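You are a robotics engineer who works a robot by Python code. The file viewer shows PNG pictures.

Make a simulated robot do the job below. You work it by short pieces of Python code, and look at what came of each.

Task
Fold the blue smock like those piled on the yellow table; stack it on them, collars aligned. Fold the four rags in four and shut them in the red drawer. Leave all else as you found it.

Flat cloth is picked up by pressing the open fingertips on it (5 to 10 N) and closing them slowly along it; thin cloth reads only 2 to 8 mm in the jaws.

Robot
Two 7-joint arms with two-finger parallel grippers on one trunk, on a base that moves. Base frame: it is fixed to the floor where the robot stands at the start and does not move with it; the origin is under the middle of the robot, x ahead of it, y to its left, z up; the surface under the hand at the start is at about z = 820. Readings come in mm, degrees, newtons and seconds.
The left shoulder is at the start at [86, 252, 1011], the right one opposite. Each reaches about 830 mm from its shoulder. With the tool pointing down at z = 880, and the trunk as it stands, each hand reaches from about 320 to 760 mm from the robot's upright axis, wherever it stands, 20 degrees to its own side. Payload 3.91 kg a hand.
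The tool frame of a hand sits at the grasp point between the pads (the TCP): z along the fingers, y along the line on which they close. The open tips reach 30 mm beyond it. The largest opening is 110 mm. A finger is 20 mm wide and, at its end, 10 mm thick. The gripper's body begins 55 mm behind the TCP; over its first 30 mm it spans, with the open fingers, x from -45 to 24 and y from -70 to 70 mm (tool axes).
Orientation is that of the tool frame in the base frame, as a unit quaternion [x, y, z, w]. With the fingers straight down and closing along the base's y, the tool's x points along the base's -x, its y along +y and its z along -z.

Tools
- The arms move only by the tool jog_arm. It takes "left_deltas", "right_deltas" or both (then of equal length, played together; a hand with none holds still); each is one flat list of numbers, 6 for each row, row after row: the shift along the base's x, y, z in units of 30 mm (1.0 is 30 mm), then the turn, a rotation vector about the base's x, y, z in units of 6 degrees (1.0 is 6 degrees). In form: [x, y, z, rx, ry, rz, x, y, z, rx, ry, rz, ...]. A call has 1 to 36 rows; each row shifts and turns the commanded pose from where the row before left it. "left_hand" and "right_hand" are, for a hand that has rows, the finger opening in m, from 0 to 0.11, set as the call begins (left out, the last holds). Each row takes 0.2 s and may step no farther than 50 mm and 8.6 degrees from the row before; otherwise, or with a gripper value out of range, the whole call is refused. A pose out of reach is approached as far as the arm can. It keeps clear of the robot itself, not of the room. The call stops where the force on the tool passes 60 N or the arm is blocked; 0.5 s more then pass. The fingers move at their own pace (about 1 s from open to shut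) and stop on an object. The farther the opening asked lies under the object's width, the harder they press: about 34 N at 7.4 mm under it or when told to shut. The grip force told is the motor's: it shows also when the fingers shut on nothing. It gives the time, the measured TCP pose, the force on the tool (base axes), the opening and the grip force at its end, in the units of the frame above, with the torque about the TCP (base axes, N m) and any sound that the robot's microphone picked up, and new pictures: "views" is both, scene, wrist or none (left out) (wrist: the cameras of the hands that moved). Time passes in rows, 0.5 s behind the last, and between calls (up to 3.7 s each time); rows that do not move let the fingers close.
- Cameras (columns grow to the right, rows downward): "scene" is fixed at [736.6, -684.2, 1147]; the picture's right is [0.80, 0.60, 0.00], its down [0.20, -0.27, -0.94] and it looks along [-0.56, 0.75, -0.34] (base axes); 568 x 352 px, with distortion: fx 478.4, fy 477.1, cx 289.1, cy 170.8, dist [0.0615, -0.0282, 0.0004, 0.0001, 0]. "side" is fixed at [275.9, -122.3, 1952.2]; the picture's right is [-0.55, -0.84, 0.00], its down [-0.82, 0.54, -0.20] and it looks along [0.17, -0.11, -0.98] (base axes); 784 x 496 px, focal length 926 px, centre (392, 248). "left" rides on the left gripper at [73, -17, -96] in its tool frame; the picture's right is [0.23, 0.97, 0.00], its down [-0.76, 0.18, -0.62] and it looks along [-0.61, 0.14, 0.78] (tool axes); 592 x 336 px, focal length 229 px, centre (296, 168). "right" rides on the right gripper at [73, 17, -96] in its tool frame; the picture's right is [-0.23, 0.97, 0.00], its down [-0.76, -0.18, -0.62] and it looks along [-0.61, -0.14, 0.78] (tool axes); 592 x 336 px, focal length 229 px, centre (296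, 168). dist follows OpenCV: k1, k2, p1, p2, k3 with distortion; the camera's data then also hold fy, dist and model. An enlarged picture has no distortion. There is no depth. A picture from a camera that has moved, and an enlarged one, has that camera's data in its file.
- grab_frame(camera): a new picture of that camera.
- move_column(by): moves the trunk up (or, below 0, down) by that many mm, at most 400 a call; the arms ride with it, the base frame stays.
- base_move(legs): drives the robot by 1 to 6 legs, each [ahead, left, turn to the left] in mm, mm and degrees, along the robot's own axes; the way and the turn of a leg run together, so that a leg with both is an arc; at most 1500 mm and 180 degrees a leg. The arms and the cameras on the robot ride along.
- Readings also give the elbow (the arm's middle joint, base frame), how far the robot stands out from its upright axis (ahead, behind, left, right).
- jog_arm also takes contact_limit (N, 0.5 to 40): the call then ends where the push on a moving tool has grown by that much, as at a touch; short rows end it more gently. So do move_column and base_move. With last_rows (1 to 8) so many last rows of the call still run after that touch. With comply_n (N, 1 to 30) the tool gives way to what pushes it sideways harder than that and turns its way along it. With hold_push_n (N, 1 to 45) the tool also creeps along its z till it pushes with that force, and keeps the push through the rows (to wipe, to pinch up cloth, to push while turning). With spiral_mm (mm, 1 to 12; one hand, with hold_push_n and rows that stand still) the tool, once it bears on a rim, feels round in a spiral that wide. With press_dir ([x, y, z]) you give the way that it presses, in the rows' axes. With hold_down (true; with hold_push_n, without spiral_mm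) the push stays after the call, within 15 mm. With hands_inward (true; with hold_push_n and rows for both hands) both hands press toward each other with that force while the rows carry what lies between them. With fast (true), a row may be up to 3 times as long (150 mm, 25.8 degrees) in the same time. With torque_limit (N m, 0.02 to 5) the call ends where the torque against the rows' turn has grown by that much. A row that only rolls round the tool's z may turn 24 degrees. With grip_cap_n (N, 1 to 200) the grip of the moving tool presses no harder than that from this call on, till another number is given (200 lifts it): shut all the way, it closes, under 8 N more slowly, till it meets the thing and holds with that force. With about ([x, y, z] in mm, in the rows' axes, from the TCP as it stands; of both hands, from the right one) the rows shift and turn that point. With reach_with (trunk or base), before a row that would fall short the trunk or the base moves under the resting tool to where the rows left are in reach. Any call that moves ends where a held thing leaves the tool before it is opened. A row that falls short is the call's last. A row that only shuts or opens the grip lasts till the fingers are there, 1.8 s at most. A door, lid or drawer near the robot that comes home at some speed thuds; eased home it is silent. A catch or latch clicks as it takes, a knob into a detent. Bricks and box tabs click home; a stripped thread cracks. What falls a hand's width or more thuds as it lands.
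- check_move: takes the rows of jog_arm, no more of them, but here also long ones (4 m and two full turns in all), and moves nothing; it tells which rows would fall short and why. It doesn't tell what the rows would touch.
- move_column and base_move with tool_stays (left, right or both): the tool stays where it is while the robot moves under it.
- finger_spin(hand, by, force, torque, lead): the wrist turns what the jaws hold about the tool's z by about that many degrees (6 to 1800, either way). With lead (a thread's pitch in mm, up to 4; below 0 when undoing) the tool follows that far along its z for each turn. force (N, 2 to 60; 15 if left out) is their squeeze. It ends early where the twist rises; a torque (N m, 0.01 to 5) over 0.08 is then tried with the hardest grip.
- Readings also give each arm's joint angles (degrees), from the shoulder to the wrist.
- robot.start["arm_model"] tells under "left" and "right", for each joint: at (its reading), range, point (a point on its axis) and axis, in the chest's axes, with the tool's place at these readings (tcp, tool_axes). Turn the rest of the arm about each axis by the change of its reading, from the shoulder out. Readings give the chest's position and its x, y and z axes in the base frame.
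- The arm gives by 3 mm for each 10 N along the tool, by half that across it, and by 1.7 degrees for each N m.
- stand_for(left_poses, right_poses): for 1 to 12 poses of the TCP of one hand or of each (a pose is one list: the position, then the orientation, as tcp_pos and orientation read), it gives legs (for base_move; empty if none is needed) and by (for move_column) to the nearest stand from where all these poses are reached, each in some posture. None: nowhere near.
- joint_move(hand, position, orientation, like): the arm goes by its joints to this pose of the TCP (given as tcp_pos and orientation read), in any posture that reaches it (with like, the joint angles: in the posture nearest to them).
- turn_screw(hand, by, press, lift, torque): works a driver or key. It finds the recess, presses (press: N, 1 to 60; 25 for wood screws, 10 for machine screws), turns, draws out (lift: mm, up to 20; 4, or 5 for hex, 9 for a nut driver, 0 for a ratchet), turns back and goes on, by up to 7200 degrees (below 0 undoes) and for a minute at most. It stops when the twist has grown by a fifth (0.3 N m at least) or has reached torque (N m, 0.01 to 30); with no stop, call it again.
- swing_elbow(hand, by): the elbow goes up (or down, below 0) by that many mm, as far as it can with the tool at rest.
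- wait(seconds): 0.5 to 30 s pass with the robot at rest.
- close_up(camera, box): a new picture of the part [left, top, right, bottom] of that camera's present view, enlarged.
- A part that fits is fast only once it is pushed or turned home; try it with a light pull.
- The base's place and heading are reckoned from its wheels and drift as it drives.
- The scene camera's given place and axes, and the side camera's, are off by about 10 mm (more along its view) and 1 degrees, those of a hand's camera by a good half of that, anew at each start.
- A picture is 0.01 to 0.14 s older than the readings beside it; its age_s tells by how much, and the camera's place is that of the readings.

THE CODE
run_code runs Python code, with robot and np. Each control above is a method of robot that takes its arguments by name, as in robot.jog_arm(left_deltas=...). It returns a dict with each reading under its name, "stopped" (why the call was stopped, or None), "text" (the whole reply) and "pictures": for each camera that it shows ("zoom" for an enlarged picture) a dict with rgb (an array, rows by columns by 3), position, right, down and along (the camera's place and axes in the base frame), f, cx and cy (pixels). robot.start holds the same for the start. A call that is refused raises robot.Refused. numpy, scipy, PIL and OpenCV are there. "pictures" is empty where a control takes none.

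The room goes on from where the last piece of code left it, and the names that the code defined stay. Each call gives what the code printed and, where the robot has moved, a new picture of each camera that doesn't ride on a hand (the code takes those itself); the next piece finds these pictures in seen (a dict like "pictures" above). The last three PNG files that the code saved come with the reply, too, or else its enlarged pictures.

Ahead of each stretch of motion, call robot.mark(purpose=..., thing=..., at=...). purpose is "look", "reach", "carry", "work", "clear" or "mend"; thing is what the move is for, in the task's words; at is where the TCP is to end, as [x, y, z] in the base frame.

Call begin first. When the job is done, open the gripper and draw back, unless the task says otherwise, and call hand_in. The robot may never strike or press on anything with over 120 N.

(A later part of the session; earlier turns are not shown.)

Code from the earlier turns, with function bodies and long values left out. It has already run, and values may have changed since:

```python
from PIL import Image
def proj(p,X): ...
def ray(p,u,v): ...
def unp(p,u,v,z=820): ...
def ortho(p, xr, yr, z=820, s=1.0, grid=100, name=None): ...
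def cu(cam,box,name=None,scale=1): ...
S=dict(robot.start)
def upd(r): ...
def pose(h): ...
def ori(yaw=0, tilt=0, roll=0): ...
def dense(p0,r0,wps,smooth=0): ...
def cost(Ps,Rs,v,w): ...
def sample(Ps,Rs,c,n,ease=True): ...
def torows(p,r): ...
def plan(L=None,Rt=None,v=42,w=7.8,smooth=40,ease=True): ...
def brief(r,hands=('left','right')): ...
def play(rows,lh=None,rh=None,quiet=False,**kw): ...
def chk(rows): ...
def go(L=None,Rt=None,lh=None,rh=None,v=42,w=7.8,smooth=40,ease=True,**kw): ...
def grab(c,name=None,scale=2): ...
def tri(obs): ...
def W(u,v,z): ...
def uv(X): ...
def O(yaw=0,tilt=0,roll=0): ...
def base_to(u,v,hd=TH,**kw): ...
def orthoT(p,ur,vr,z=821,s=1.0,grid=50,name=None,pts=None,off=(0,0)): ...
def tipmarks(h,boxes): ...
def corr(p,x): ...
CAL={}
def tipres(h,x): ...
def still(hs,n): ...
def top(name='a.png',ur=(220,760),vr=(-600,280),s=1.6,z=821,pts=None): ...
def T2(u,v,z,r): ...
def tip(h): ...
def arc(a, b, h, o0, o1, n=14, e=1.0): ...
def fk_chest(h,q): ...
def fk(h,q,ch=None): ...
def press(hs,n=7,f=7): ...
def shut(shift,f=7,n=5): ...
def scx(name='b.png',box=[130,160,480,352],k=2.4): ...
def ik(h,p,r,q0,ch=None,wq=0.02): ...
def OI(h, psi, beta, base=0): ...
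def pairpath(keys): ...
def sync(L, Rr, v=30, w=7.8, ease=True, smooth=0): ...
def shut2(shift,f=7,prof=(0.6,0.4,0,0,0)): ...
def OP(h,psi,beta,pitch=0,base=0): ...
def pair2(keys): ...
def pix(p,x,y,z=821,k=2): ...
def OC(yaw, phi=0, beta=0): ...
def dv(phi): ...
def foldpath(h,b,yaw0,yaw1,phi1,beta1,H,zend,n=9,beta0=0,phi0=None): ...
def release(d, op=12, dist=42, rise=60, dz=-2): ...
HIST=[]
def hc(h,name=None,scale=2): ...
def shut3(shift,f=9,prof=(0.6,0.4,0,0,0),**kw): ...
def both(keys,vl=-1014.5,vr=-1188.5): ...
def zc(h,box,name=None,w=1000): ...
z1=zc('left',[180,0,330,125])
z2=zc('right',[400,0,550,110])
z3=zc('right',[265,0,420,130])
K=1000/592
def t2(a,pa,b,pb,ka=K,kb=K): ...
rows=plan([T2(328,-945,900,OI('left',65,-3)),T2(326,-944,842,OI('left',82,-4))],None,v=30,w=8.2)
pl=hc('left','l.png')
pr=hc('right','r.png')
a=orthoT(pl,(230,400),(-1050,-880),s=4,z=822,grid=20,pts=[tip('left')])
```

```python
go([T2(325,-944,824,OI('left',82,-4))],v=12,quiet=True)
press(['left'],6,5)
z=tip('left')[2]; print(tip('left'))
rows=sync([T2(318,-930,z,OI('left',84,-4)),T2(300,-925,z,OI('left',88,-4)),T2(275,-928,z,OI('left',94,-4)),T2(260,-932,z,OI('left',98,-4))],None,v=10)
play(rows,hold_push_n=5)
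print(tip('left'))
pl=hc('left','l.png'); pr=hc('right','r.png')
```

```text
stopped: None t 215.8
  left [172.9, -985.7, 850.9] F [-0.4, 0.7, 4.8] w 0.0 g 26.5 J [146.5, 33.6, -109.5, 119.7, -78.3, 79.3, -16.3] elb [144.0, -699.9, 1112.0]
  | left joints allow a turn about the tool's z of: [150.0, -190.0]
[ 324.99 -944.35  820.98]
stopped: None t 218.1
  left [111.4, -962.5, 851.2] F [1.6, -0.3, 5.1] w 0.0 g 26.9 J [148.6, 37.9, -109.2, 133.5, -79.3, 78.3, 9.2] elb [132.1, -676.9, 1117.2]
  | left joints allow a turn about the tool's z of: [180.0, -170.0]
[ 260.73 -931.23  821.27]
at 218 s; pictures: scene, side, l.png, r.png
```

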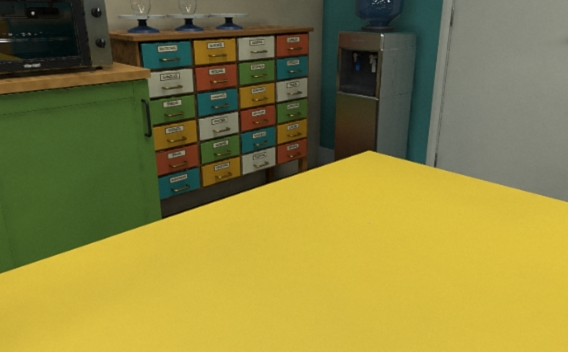

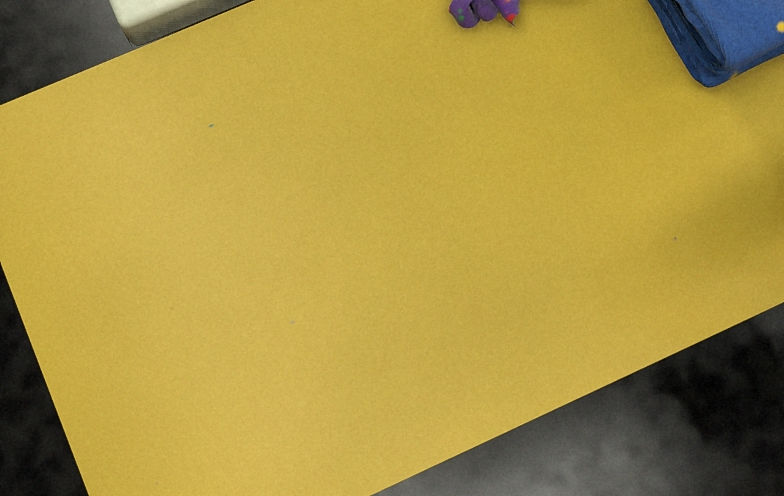

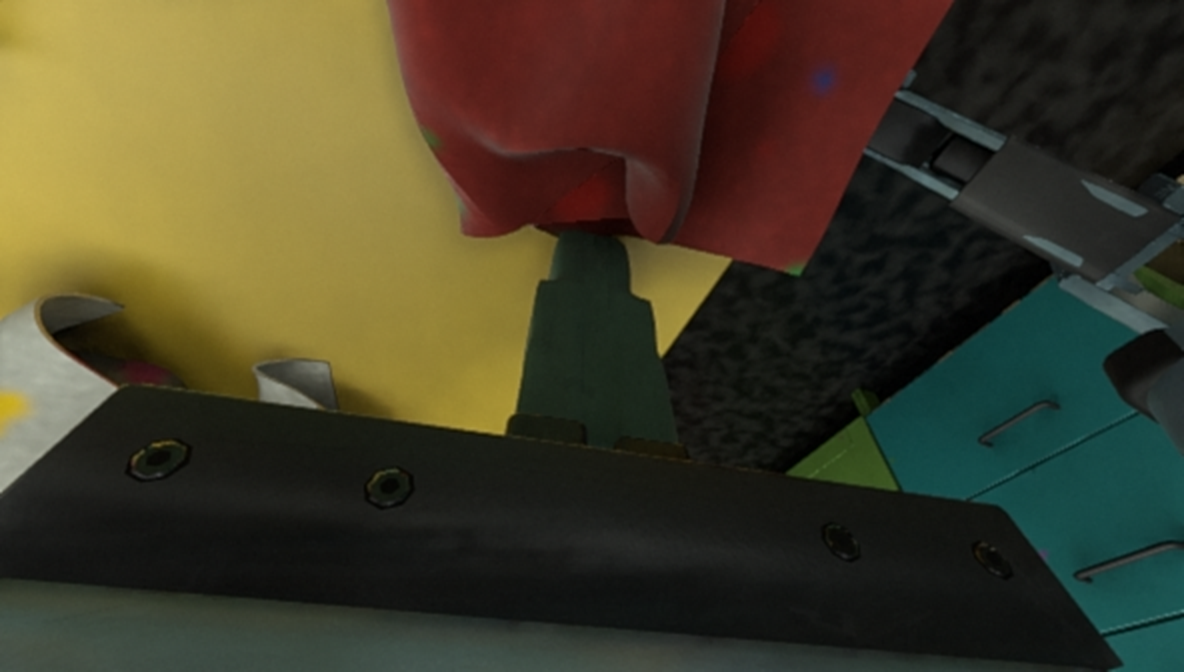

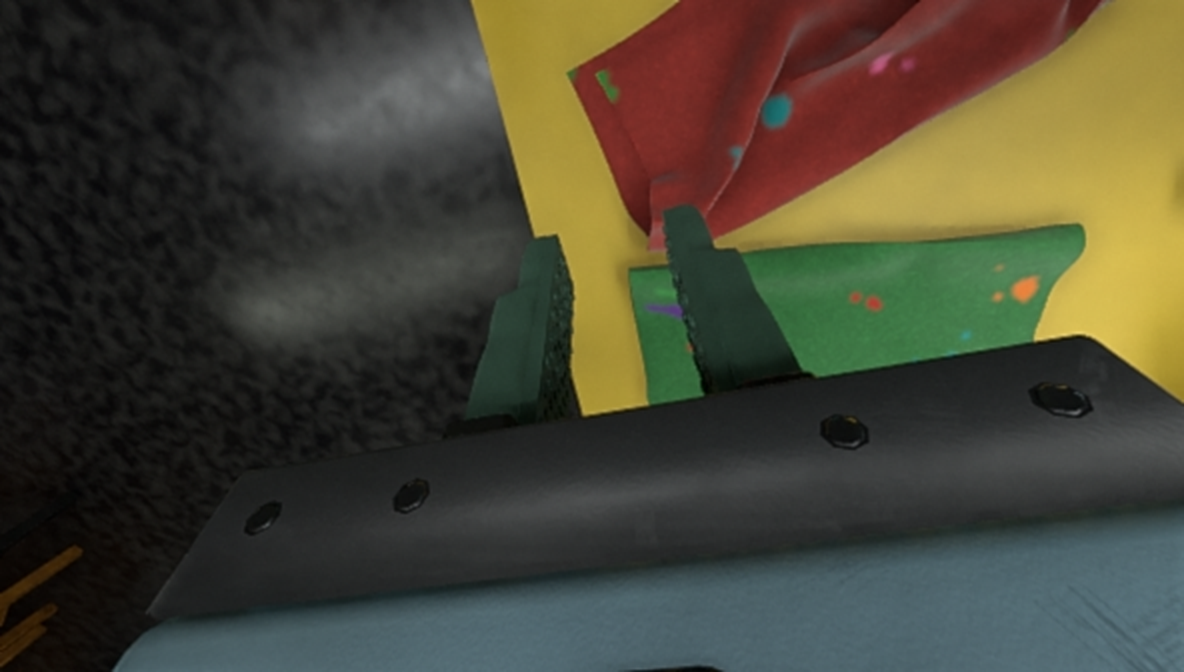

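```python
a=orthoT(pl,(150,450),(-1280,-860),s=1.6,z=822,pts=[tip('left')]); b=orthoT(pr,(150,450),(-1280,-860),s=1.6,z=823)
im=Image.new('RGB',(a.width*2,a.height)); im.paste(a,(0,0)); im.paste(b,(a.width,0)); im.save('a.png')
print('BL',pix(pl,803,274),'BR',pix(pr,568,73),'teal',pix(pr,777,110,830),'pink',pix(pr,908,65,828))
pr0=[p for h,s,p in HIST if h=='right'][-3]
print('old BR',pix(pr0,554,31),'teal',pix(pr0,740,136,830),'pink',pix(pr0,864,135,828))
```

```text
BL [ 200.37 -951.28] BR [  271.62 -1198.94] teal [  314.51 -1095.94] pink [  309.04 -1031.25]
old BR [  251.99 -1201.51] teal [  323.13 -1115.95] pink [  337.68 -1052.11]
at 218 s; pictures: a.png
```

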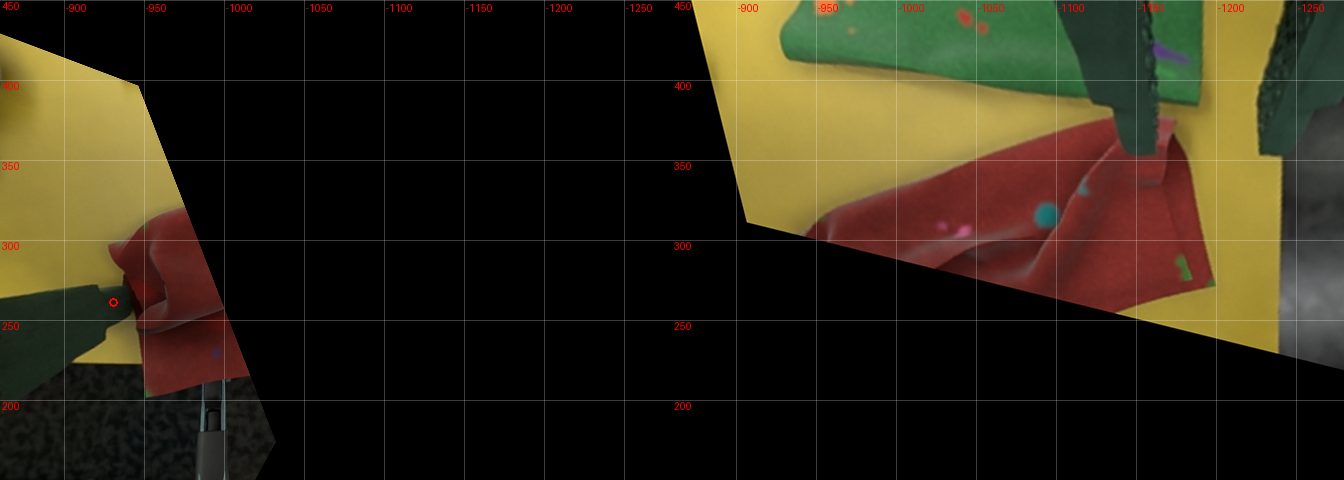

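```python
def OL(h,yaw,beta):  # lean outward about the closing axis
    return OC(yaw,yaw if h=='left' else yaw,beta)
r0=OC(-72,-72,33); r1=OC(-90,-90,33)
robot.mark(purpose='mend',thing='red rag, push its body back under the pinned corner',at=[float(x) for x in T2(352,-1098,829,r1)[0]])
rows=plan(None,[T2(338,-1110,900,OC(-55,-65,25)),T2(336,-1070,845,r0),T2(336,-1068,831,r0)],v=28,w=8.2)
c=chk(rows)
if 'every row' in c['text']:
    play(rows,rh=14)
    r=play(still(['left','right'],6),hold_push_n=6,press_dir=[0,0,-1])
    a=tip('right'); print(tip('left'),a)
    rows=sync(None,[T2(346,-1083,a[2],OC(-81,-81,33)),T2(353,-1099,a[2],r1)],v=7,w=3.5)
    rows['left']=np.zeros_like(rows['right'])
    play(rows,hold_push_n=6,press_dir=[0,0,-1])
    print(tip('left'),tip('right'))
    pl=hc('left','l.png'); pr=hc('right','r.png')
```

```text
every row is in reach
stopped: None t 220.7
  right [167.7, -1123.4, 855.8] F [1.3, 0.5, 0.1] w 13.4 g 0.0 J [134.7, 29.3, -101.5, 107.7, -63.7, 53.8, -39.2] elb [41.9, -1495.9, 1059.0]
  | right joints allow a turn about the tool's z of: [270.0, -140.0]
stopped: None t 222.1
  left [111.5, -962.7, 851.1] F [0.5, 1.0, 9.3] w 0.0 g 26.1 J [148.5, 37.8, -109.2, 133.4, -79.3, 78.3, 9.2] elb [132.1, -676.9, 1117.2]
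  right [167.4, -1123.7, 848.8] F [1.3, 0.1, 6.0] w 13.6 g 0.2 J [133.9, 29.4, -101.8, 107.8, -64.5, 53.2, -39.4] elb [43.0, -1495.9, 1054.9]
  | left joints allow a turn about the tool's z of: [180.0, -170.0] | right joints allow a turn about the tool's z of: [270.0, -140.0]
[ 260.89 -931.36  821.17] [  336.13 -1068.11   823.65]
stopped: None t 223.9
  right [173.9, -1155.7, 849.1] F [0.0, 2.3, 5.9] w 13.4 g 0.1 J [137.9, 35.7, -106.5, 114.6, -73.2, 45.7, -18.8] elb [18.0, -1526.1, 1070.0]
  left [110.0, -962.5, 850.3] F [0.4, -0.2, 4.3] w 0.0 g 26.4 J [148.5, 37.8, -109.1, 133.6, -79.2, 78.3, 9.3] elb [133.0, -677.1, 1116.9]
  | left joints allow a turn about the tool's z of: [180.0, -170.0] | right joints allow a turn about the tool's z of: [240.0, -150.0]
[ 259.21 -931.43  820.37] [  352.34 -1097.78   824.04]
at 224 s; pictures: scene, side, l.png, r.png
```

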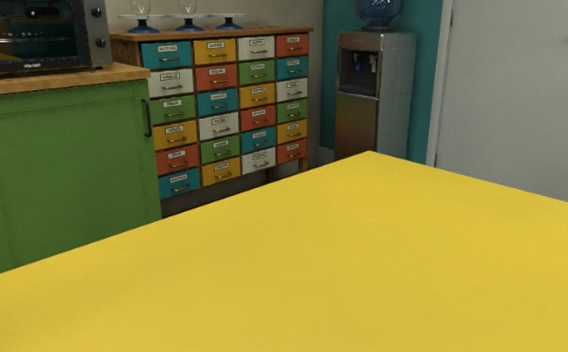

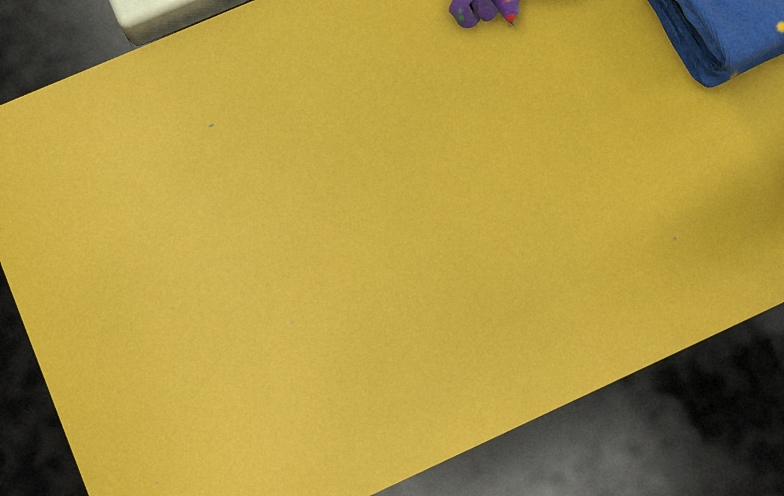

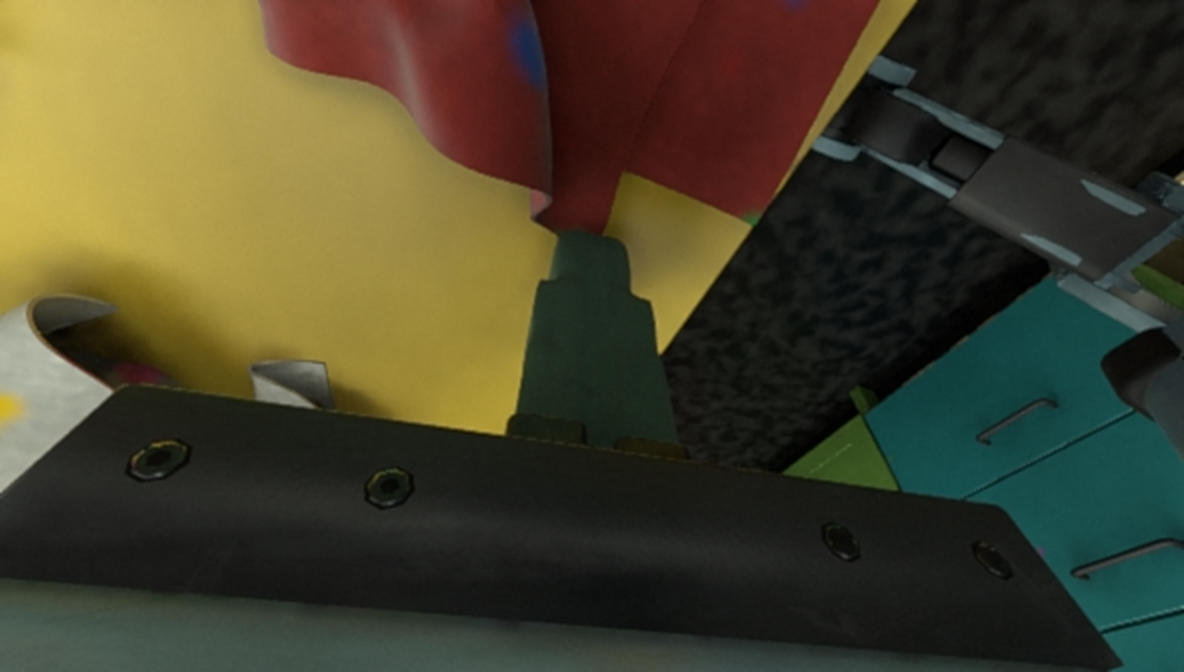

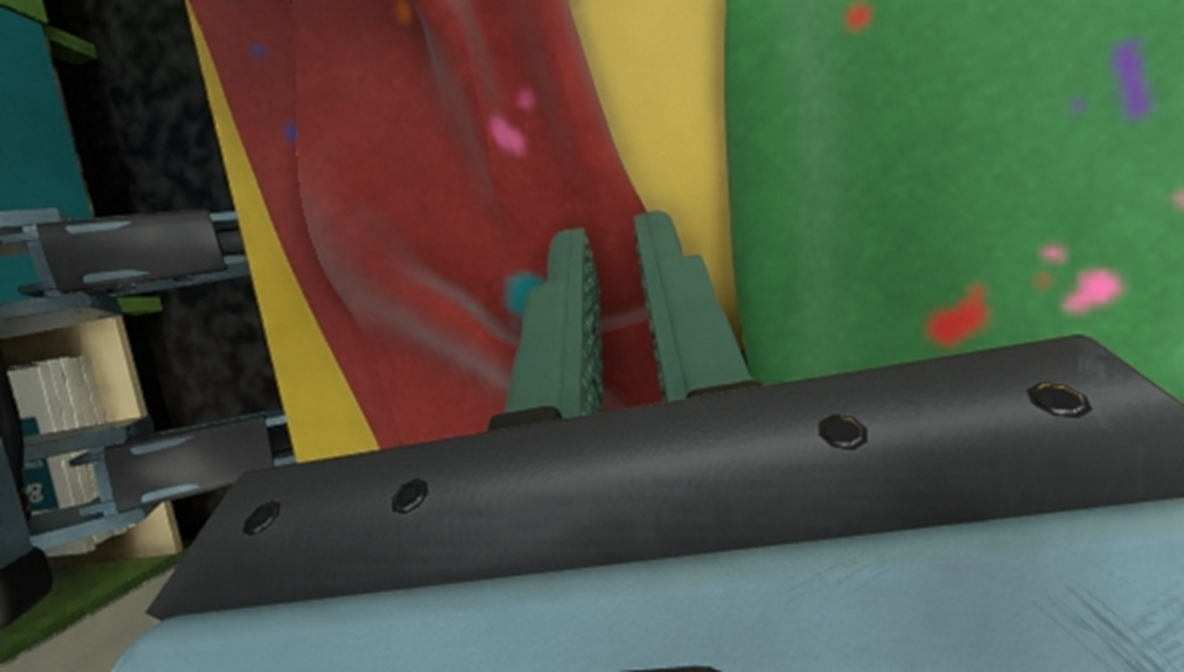

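```python
a=orthoT(pl,(170,420),(-1200,-900),s=2.2,z=822,pts=[tip('left')]); b=orthoT(pr,(170,420),(-1200,-900),s=2.2,z=823,pts=[tip('right')])
im=Image.new('RGB',(a.width*2,a.height)); im.paste(a,(0,0)); im.paste(b,(a.width,0)); im.save('a.png')
print('BL',pix(pl,757,227),pix(pl,625,172),pix(pl,875,5),'top edge',pix(pl,700,2),'fold end',pix(pl,268,50,828),'roll',pix(pl,540,215,828))
```

```text
BL [ 221.09 -960.04] [ 260.75 -960.85] [  228.01 -1010.43] top edge [ 260.79 -998.3 ] fold end [ 339.99 -959.99] roll [ 277.72 -945.27]
at 224 s; pictures: a.png
```

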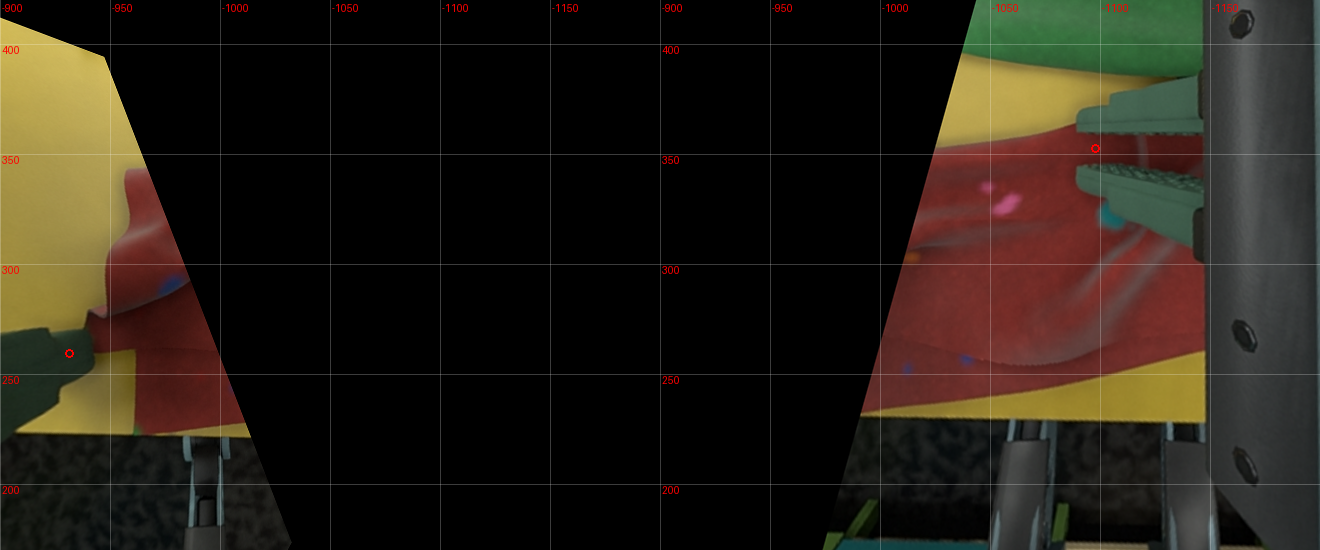

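```python
r0=OC(-78,-78,42); r1=OC(-87,-87,42)
robot.mark(purpose='mend',thing='red rag, slide the fold until the left corners meet',at=[float(x) for x in T2(362,-985,826,r1)[0]])
rows=plan(None,[T2(350,-1090,862,OC(-87,-87,35)),T2(330,-1010,862,r0),T2(326,-998,831,r0)],v=24,w=8,smooth=20)
c=chk(rows)
if 'every row' in c['text']:
    play(rows)
    r=play(still(['left','right'],6),hold_push_n=6,press_dir=[0,0,-1])
    a=tip('right'); print(tip('left'),a)
    rows=sync(None,[T2(a[0]+35,a[1]+13,a[2],r1)],v=7,w=3.5)
    rows['left']=np.zeros_like(rows['right'])
    play(rows,hold_push_n=6,press_dir=[0,0,-1])
    print(tip('left'),tip('right'))
    pl=hc('left','l.png'); pr=hc('right','r.png')
    a=orthoT(pl,(170,420),(-1200,-900),s=2.2,z=822,pts=[tip('left')]); b=orthoT(pr,(170,420),(-1200,-900),s=2.2,z=823,pts=[tip('right')])
    im=Image.new('RGB',(a.width*2,a.height)); im.paste(a,(0,0)); im.paste(b,(a.width,0)); im.save('a.png')
```

```text
every row is in reach
stopped: None t 225.9
  right [166.7, -1057.6, 850.3] F [1.2, 0.9, 0.2] w 13.4 g 0.1 J [131.0, 23.4, -100.5, 107.5, -68.9, 42.2, -27.8] elb [62.0, -1466.9, 1042.0]
  | right joints allow a turn about the tool's z of: [290.0, -150.0]
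stopped: None t 227.3
  left [110.0, -962.6, 850.3] F [0.4, 0.5, 5.7] w 0.0 g 26.6 J [148.5, 37.7, -109.1, 133.6, -79.2, 78.4, 9.3] elb [133.1, -677.0, 1117.1]
  right [166.2, -1057.8, 847.2] F [0.6, -0.3, 6.2] w 13.4 g 0.1 J [130.5, 23.6, -100.7, 107.7, -69.4, 41.5, -27.8] elb [61.1, -1468.0, 1038.9]
  | left joints allow a turn about the tool's z of: [180.0, -170.0] | right joints allow a turn about the tool's z of: [290.0, -150.0]
[ 259.3  -931.43  820.37] [ 325.69 -999.16  824.85]
stopped: None t 228.9
  right [199.3, -1050.5, 847.3] F [-0.8, 0.4, 5.4] w 13.3 g 0.0 J [131.8, 21.2, -102.4, 103.7, -72.9, 38.2, -19.1] elb [67.0, -1455.1, 1045.0]
  left [110.1, -962.6, 850.3] F [0.2, 0.8, 6.1] w 0.0 g 26.7 J [148.4, 37.7, -109.1, 133.6, -79.2, 78.4, 9.3] elb [133.0, -676.8, 1116.0]
  | left joints allow a turn about the tool's z of: [180.0, -170.0] | right joints allow a turn about the tool's z of: [280.0, -150.0]
[ 259.4  -931.41  820.37] [ 359.97 -986.32  825.03]
at 229 s; pictures: scene, side, l.png, r.png, a.png
```

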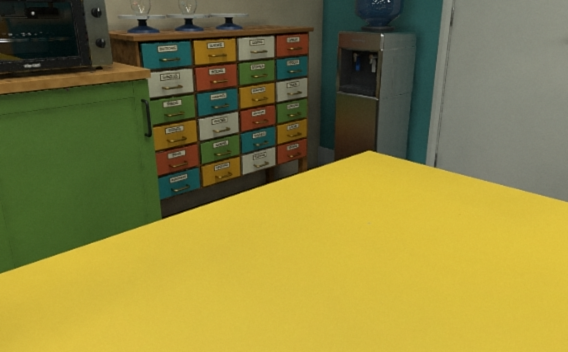

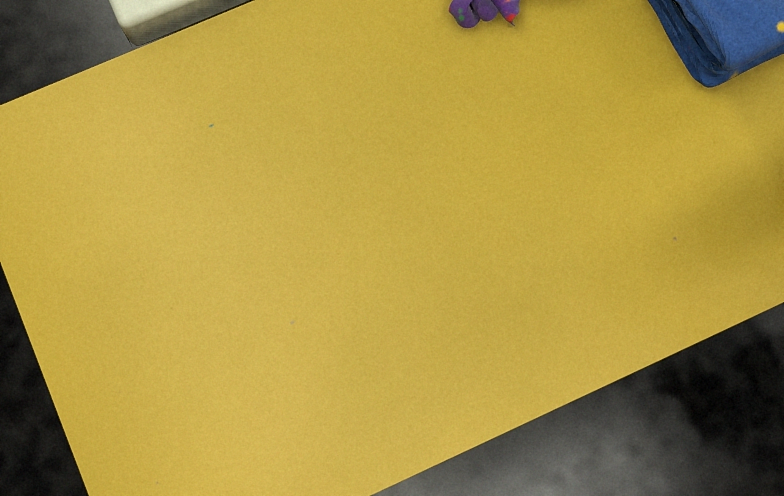

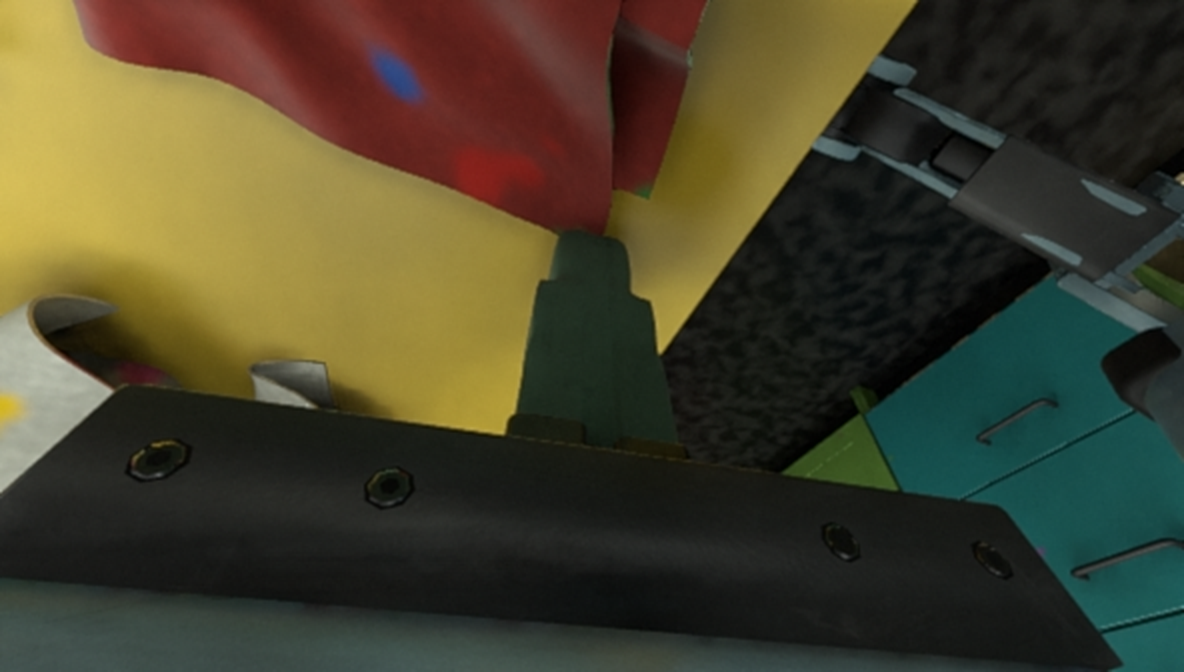

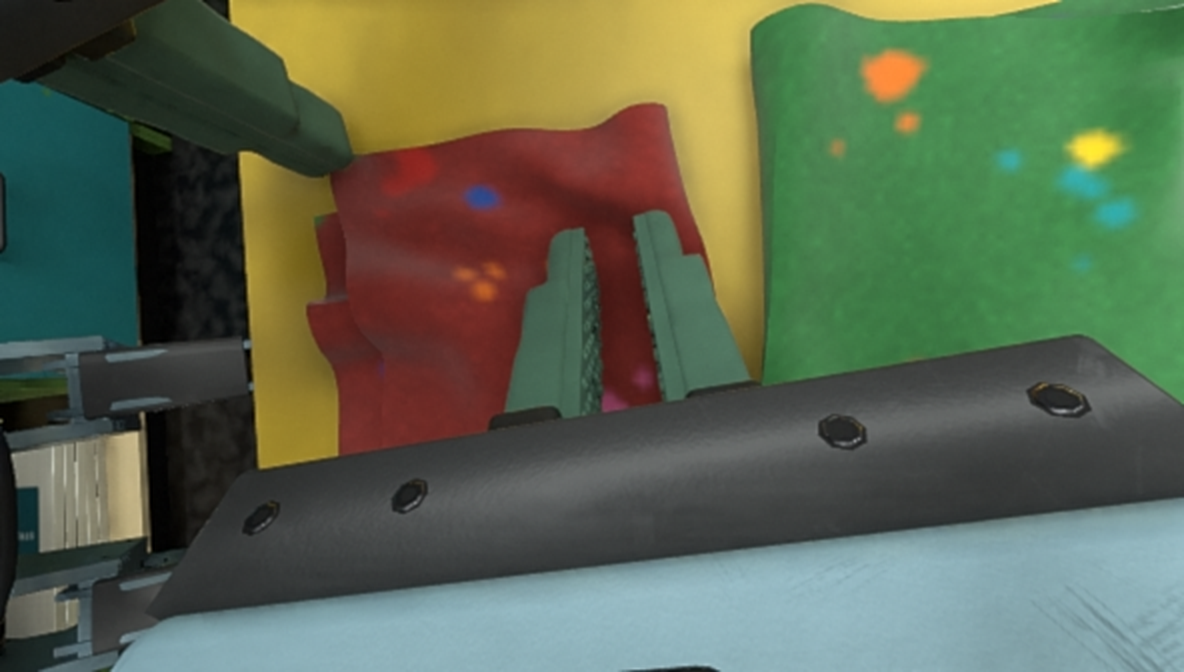

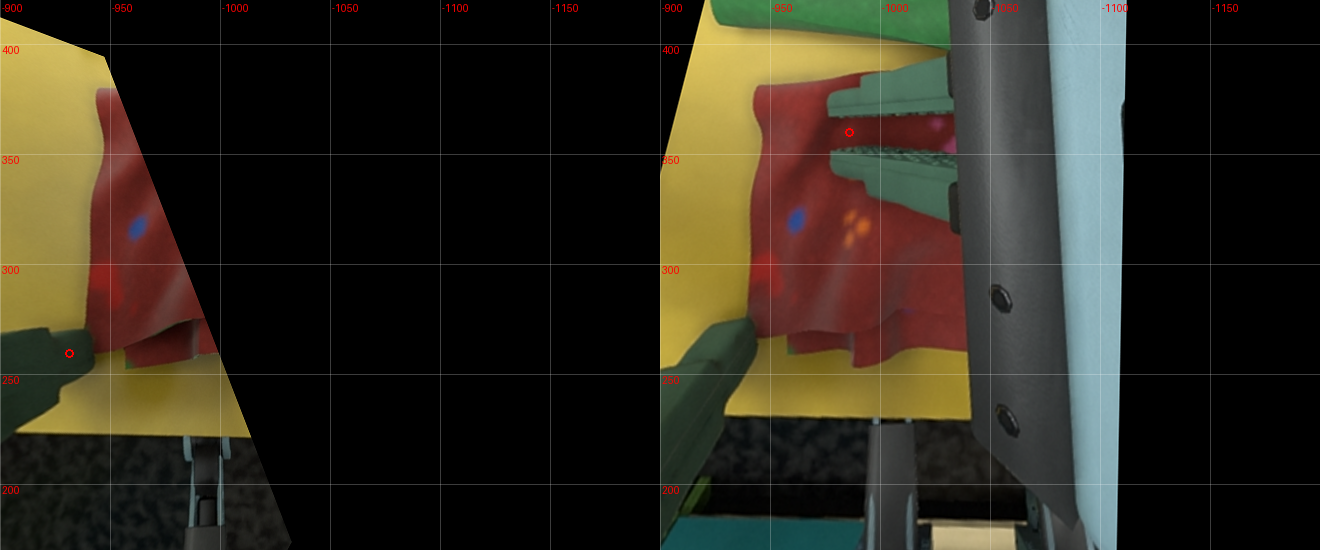

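```python
robot.mark(purpose='clear',thing='red rag',at=[float(x) for x in T2(255,-945,955,O(0,-8))[0]])
rows=plan([T2(258,-928,870,OC(90,90,0)),T2(255,-945,955,O(0,-8))],[T2(355,-1010,870,OC(-85,-85,40)),T2(300,-1120,945,OC(-40,-85,15)),T2(262,-1160,955,O(0,-8))],v=34,w=8.3,smooth=25)
c=chk(rows)
play(rows,lh=50)
pl=hc('left','l.png'); pr=hc('right','r.png')
def duo(ur,vr,s=1.6,z=823,name='a.png',grid=50,pts=None):
    a=orthoT(pl,ur,vr,s=s,z=z,grid=grid,pts=pts); b=orthoT(pr,ur,vr,s=s,z=z,grid=grid,pts=pts)
    im=Image.new('RGB',(a.width*2,a.height)); im.paste(a,(0,0)); im.paste(b,(a.width,0)); im.save(name)
duo((150,550),(-1280,-860))
```

```text
every row is in reach
stopped: None t 232.3
  left [108.7, -974.1, 982.0] F [-0.3, -0.2, -0.1] w 50.3 g 0.1 J [147.2, 38.6, -84.8, 121.2, -57.1, 97.6, -93.8] elb [129.0, -674.2, 1120.9]
  right [81.9, -1187.3, 981.8] F [0.8, 0.3, -0.2] w 13.4 g 0.0 J [149.5, 28.5, -87.9, 115.5, -57.1, 92.9, -91.6] elb [21.2, -1486.9, 1142.0]
  | left joints allow a turn about the tool's z of: [80.0, -270.0] | right joints allow a turn about the tool's z of: [270.0, -90.0]
at 232 s; pictures: scene, side, l.png, r.png, a.png
```

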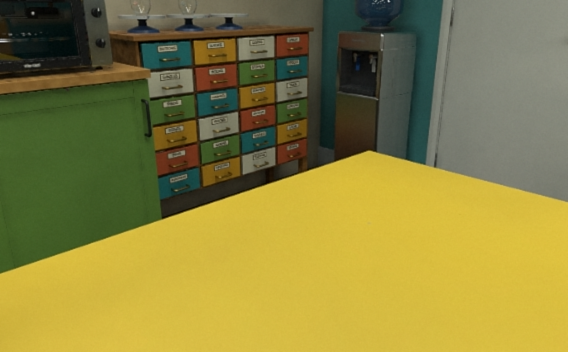

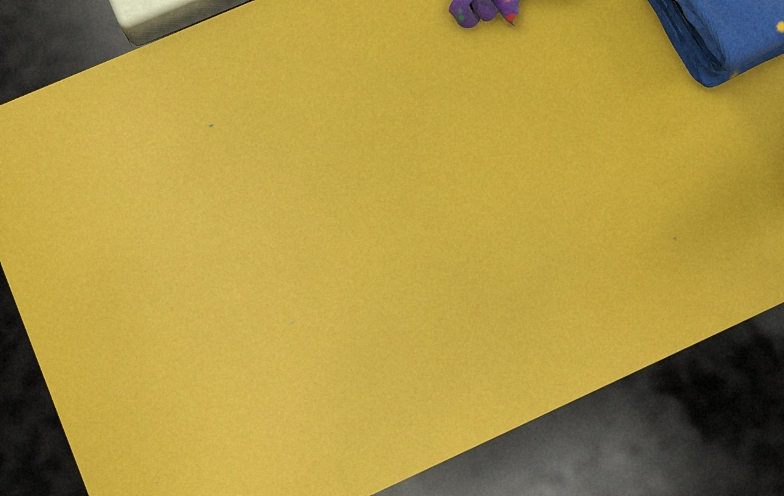

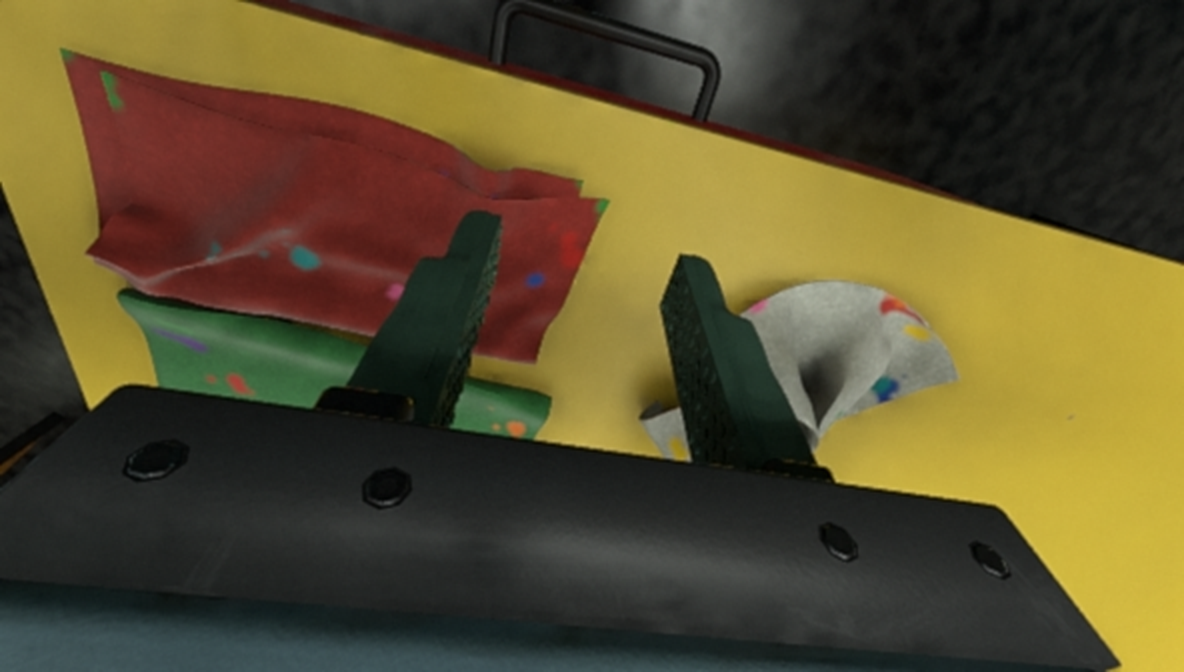

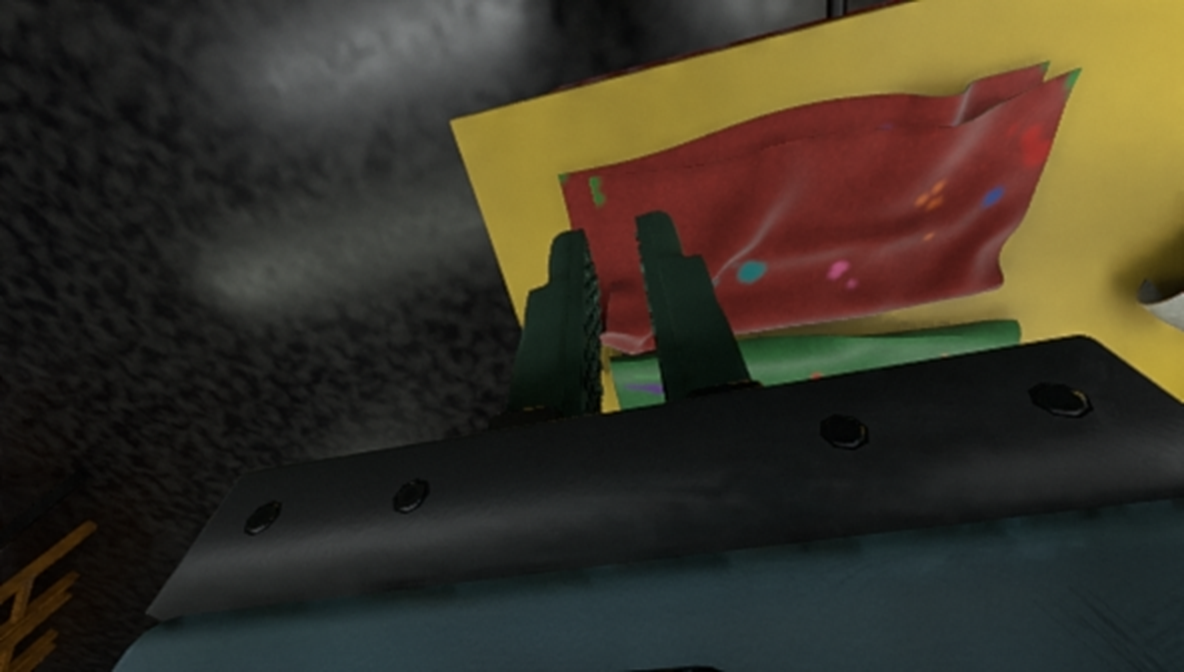

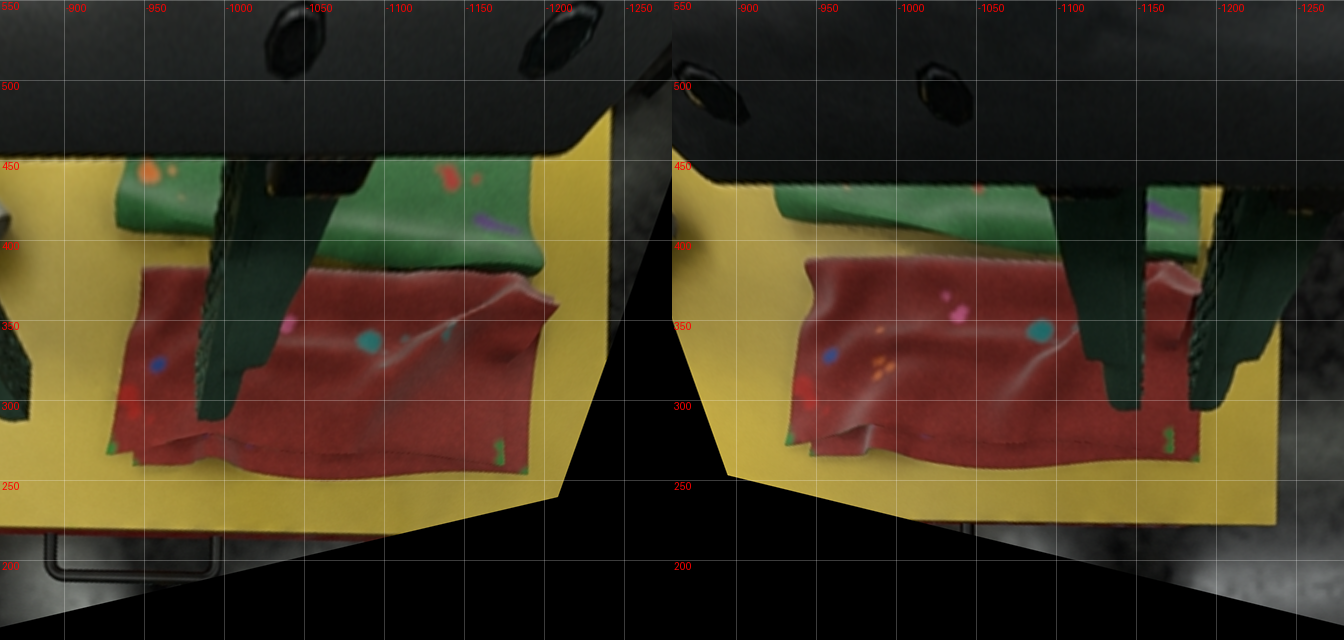

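```python
z1=zc('left',[225,0,385,90],'a.png'); z2=zc('right',[380,0,480,56],'b.png'); z3=zc('left',[420,60,592,157],'c.png')
print(uv(pl['position']),uv(pr['position']))
print(len(HIST),[(i,h,uv(p['position']).round()) for i,(h,s,p) in enumerate(HIST)][-40:])
```

```text
[ 206.09 -959.01 1079.42] [  212.97 -1151.86  1083.9 ]
24 [(0, 'left', array([  520., -1013.,   971.])), (1, 'right', array([  515., -1189.,   974.])), (2, 'left', array([  520., -1013.,   971.])), (3, 'right', array([  515., -1189.,   974.])), (4, 'left', array([  574., -1016.,   899.])), (5, 'right', array([  567., -1193.,   903.])), (6, 'left', array([  573., -1028.,   893.])), (7, 'right', array([  566., -1180.,   896.])), (8, 'left', array([  355., -1028.,  1102.])), (9, 'right', array([  354., -1180.,  1106.])), (10, 'left', array([  361., -1002.,   968.])), (11, 'right', array([  362., -1155.,   972.])), (12, 'left', array([ 299., -979., 1096.])), (13, 'right', array([  302., -1177.,  1102.])), (14, 'left', array([  331., -1020.,   956.])), (15, 'right', array([  301., -1177.,  1102.])), (16, 'left', array([  284., -1002.,   936.])), (17, 'right', array([  300., -1177.,  1102.])), (18, 'left', array([  283., -1003.,   935.])), (19, 'right', array([  362., -1110.,   964.])), (20, 'left', array([  283., -1003.,   935.])), (21, 'right', array([  372., -1020.,   962.])), (22, 'left', array([ 206., -959., 1079.])), (23, 'right', array([  213., -1152.,  1084.]))]
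at 232 s; pictures: a.png, b.png, c.png
```

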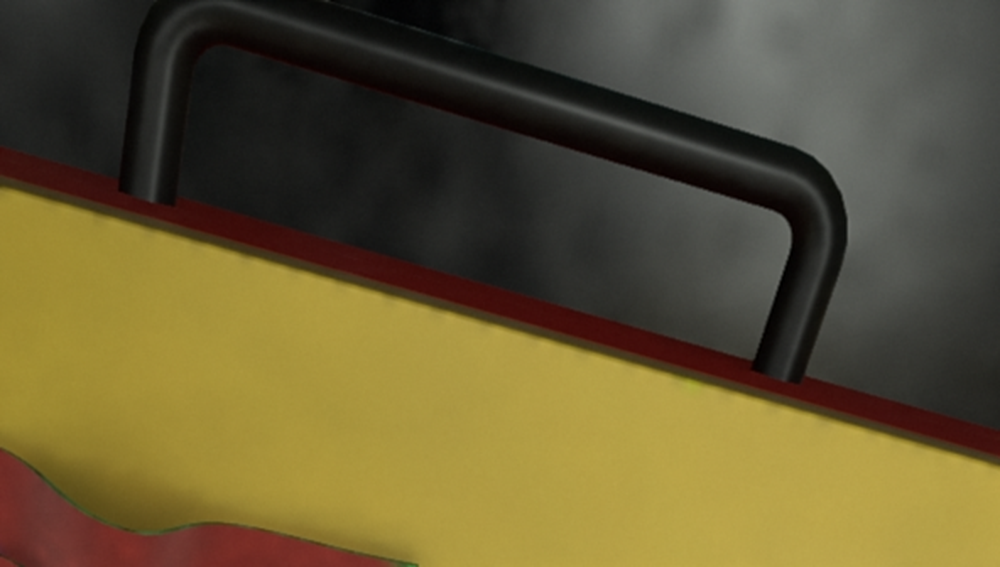

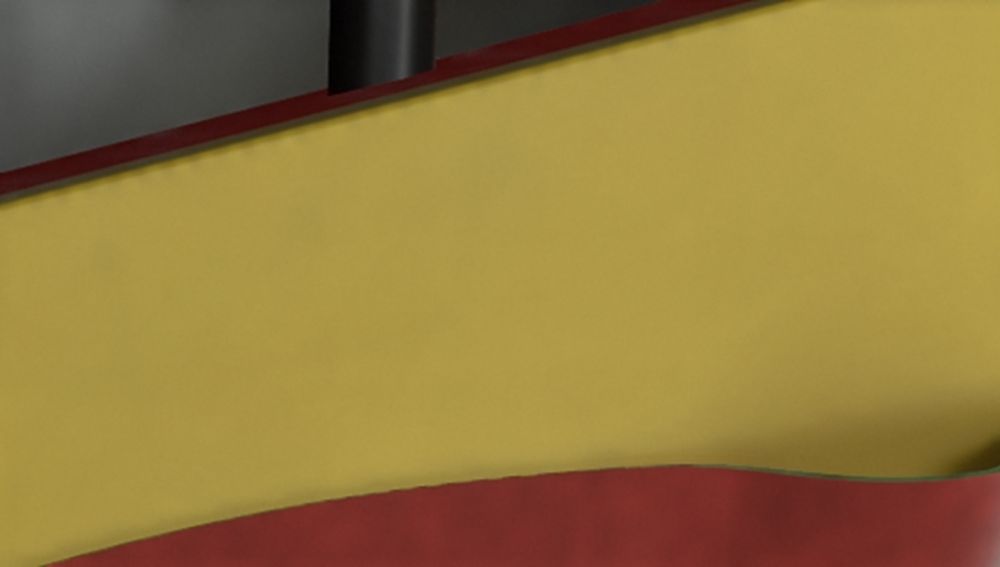

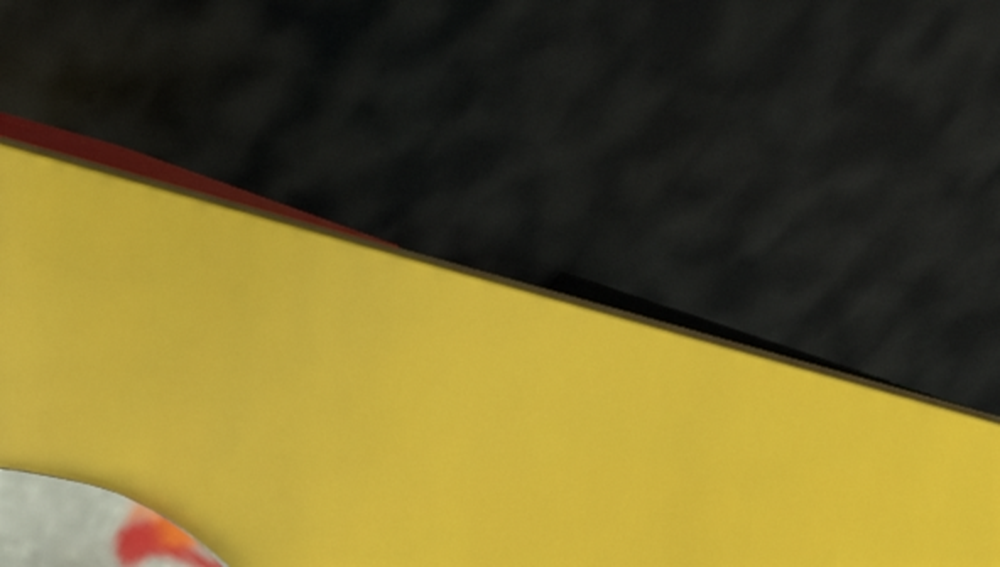

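```python
X,e=t2(z1,(148,194),z2,(383,79)); print('right post foot',X,e)
zz=X[2]
for n,a in(('Lpost foot',(778,373)),('Rfoot',(148,194)),('bar R',(230,15)),('bar mid',(500,86)),('bar mid lo',(492,118)),('bar mid hi',(508,54)),('bar L',(770,172))): print(n,pix(z1,*a,z=zz,k=K).round(1))
print('front left top',pix(z3,398,245,z=790,k=K),'left bottom?',pix(z3,120,150,z=660,k=K),'right',pix(pr,558,90,790))
print(S['chest'] if 'chest' in S else [k for k in S.keys()])
```

```text
right post foot [  221.7 -1007.2   732.7] 8.9
Lpost foot [ 220.1 -867.7]
Rfoot [  217.3 -1007.1]
bar R [ 183.6 -995.2]
bar mid [ 182.8 -940.7]
bar mid lo [ 188.4 -940.9]
bar mid hi [ 177.3 -940.4]
bar L [ 184.5 -882.3]
front left top [ 224.64 -689.46] left bottom? [ 226.43 -673.65] right [  222.85 -1181.44]
['stopped', 'text', 'clock', 'left_tcp_pos', 'left_orientation', 'left_contact_force', 'left_moment', 'left_gripper_width', 'left_grasp_force', 'left_joint angles', 'left_elbow', 'right_tcp_pos', 'right_orientation', 'right_contact_force', 'right_moment', 'right_gripper_width', 'right_grasp_force', 'right_joint angles', 'right_elbow', 'trunk travel left (down, up)', 'robot x, y, heading', 'stands out', 'chest position', 'chest axes', 'pictures', 'arm_model', "right joints allow a turn about the tool's z of", "left joints allow a turn about the tool's z of", 'left_mean force', 'right_mean force', 'right hand out of reach, approached as far as the arm can']
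at 232 s; pictures: none, as the robot has not moved
```

```python
robot.mark(purpose='reach',thing='red rag, right end of the strip',at=[float(x) for x in T2(316,-1147,826,O(0))[0]])
rows=plan([T2(290,-1060,930,O(0,-3)),T2(316,-1146,880,O(0)),T2(316,-1147,838,O(0))],[T2(290,-1290,985,OC(0,-90,12)),T2(330,-1330,985,OC(0,-90,22))],v=34)
c=chk(rows)
if 'every row' in c['text']:
    play(rows,lh=33,rh=33)
    print(tip('left'))
    pl=hc('left','l.png'); pr=hc('right','r.png'); duo((200,450),(-1260,-900),s=1.8,pts=[tip('left')])
```

```text
every row is in reach
stopped: None t 234.5
  left [132.8, -1182.6, 867.6] F [0.0, -0.1, 0.0] w 33.4 g 0.0 J [138.2, 3.3, -96.1, 97.3, -77.6, 83.2, -87.3] elb [165.9, -877.1, 1087.0]
  right [116.4, -1376.3, 1012.8] F [0.4, 0.7, -0.2] w 32.5 g 0.1 J [142.6, 64.2, -79.6, 112.9, -58.6, 93.0, -124.6] elb [-119.0, -1622.0, 1071.1]
  | left joints allow a turn about the tool's z of: [80.0, -280.0] | right joints allow a turn about the tool's z of: [300.0, -50.0]
[  316.22 -1147.26   837.6 ]
at 234 s; pictures: scene, side, l.png, r.png, a.png
```

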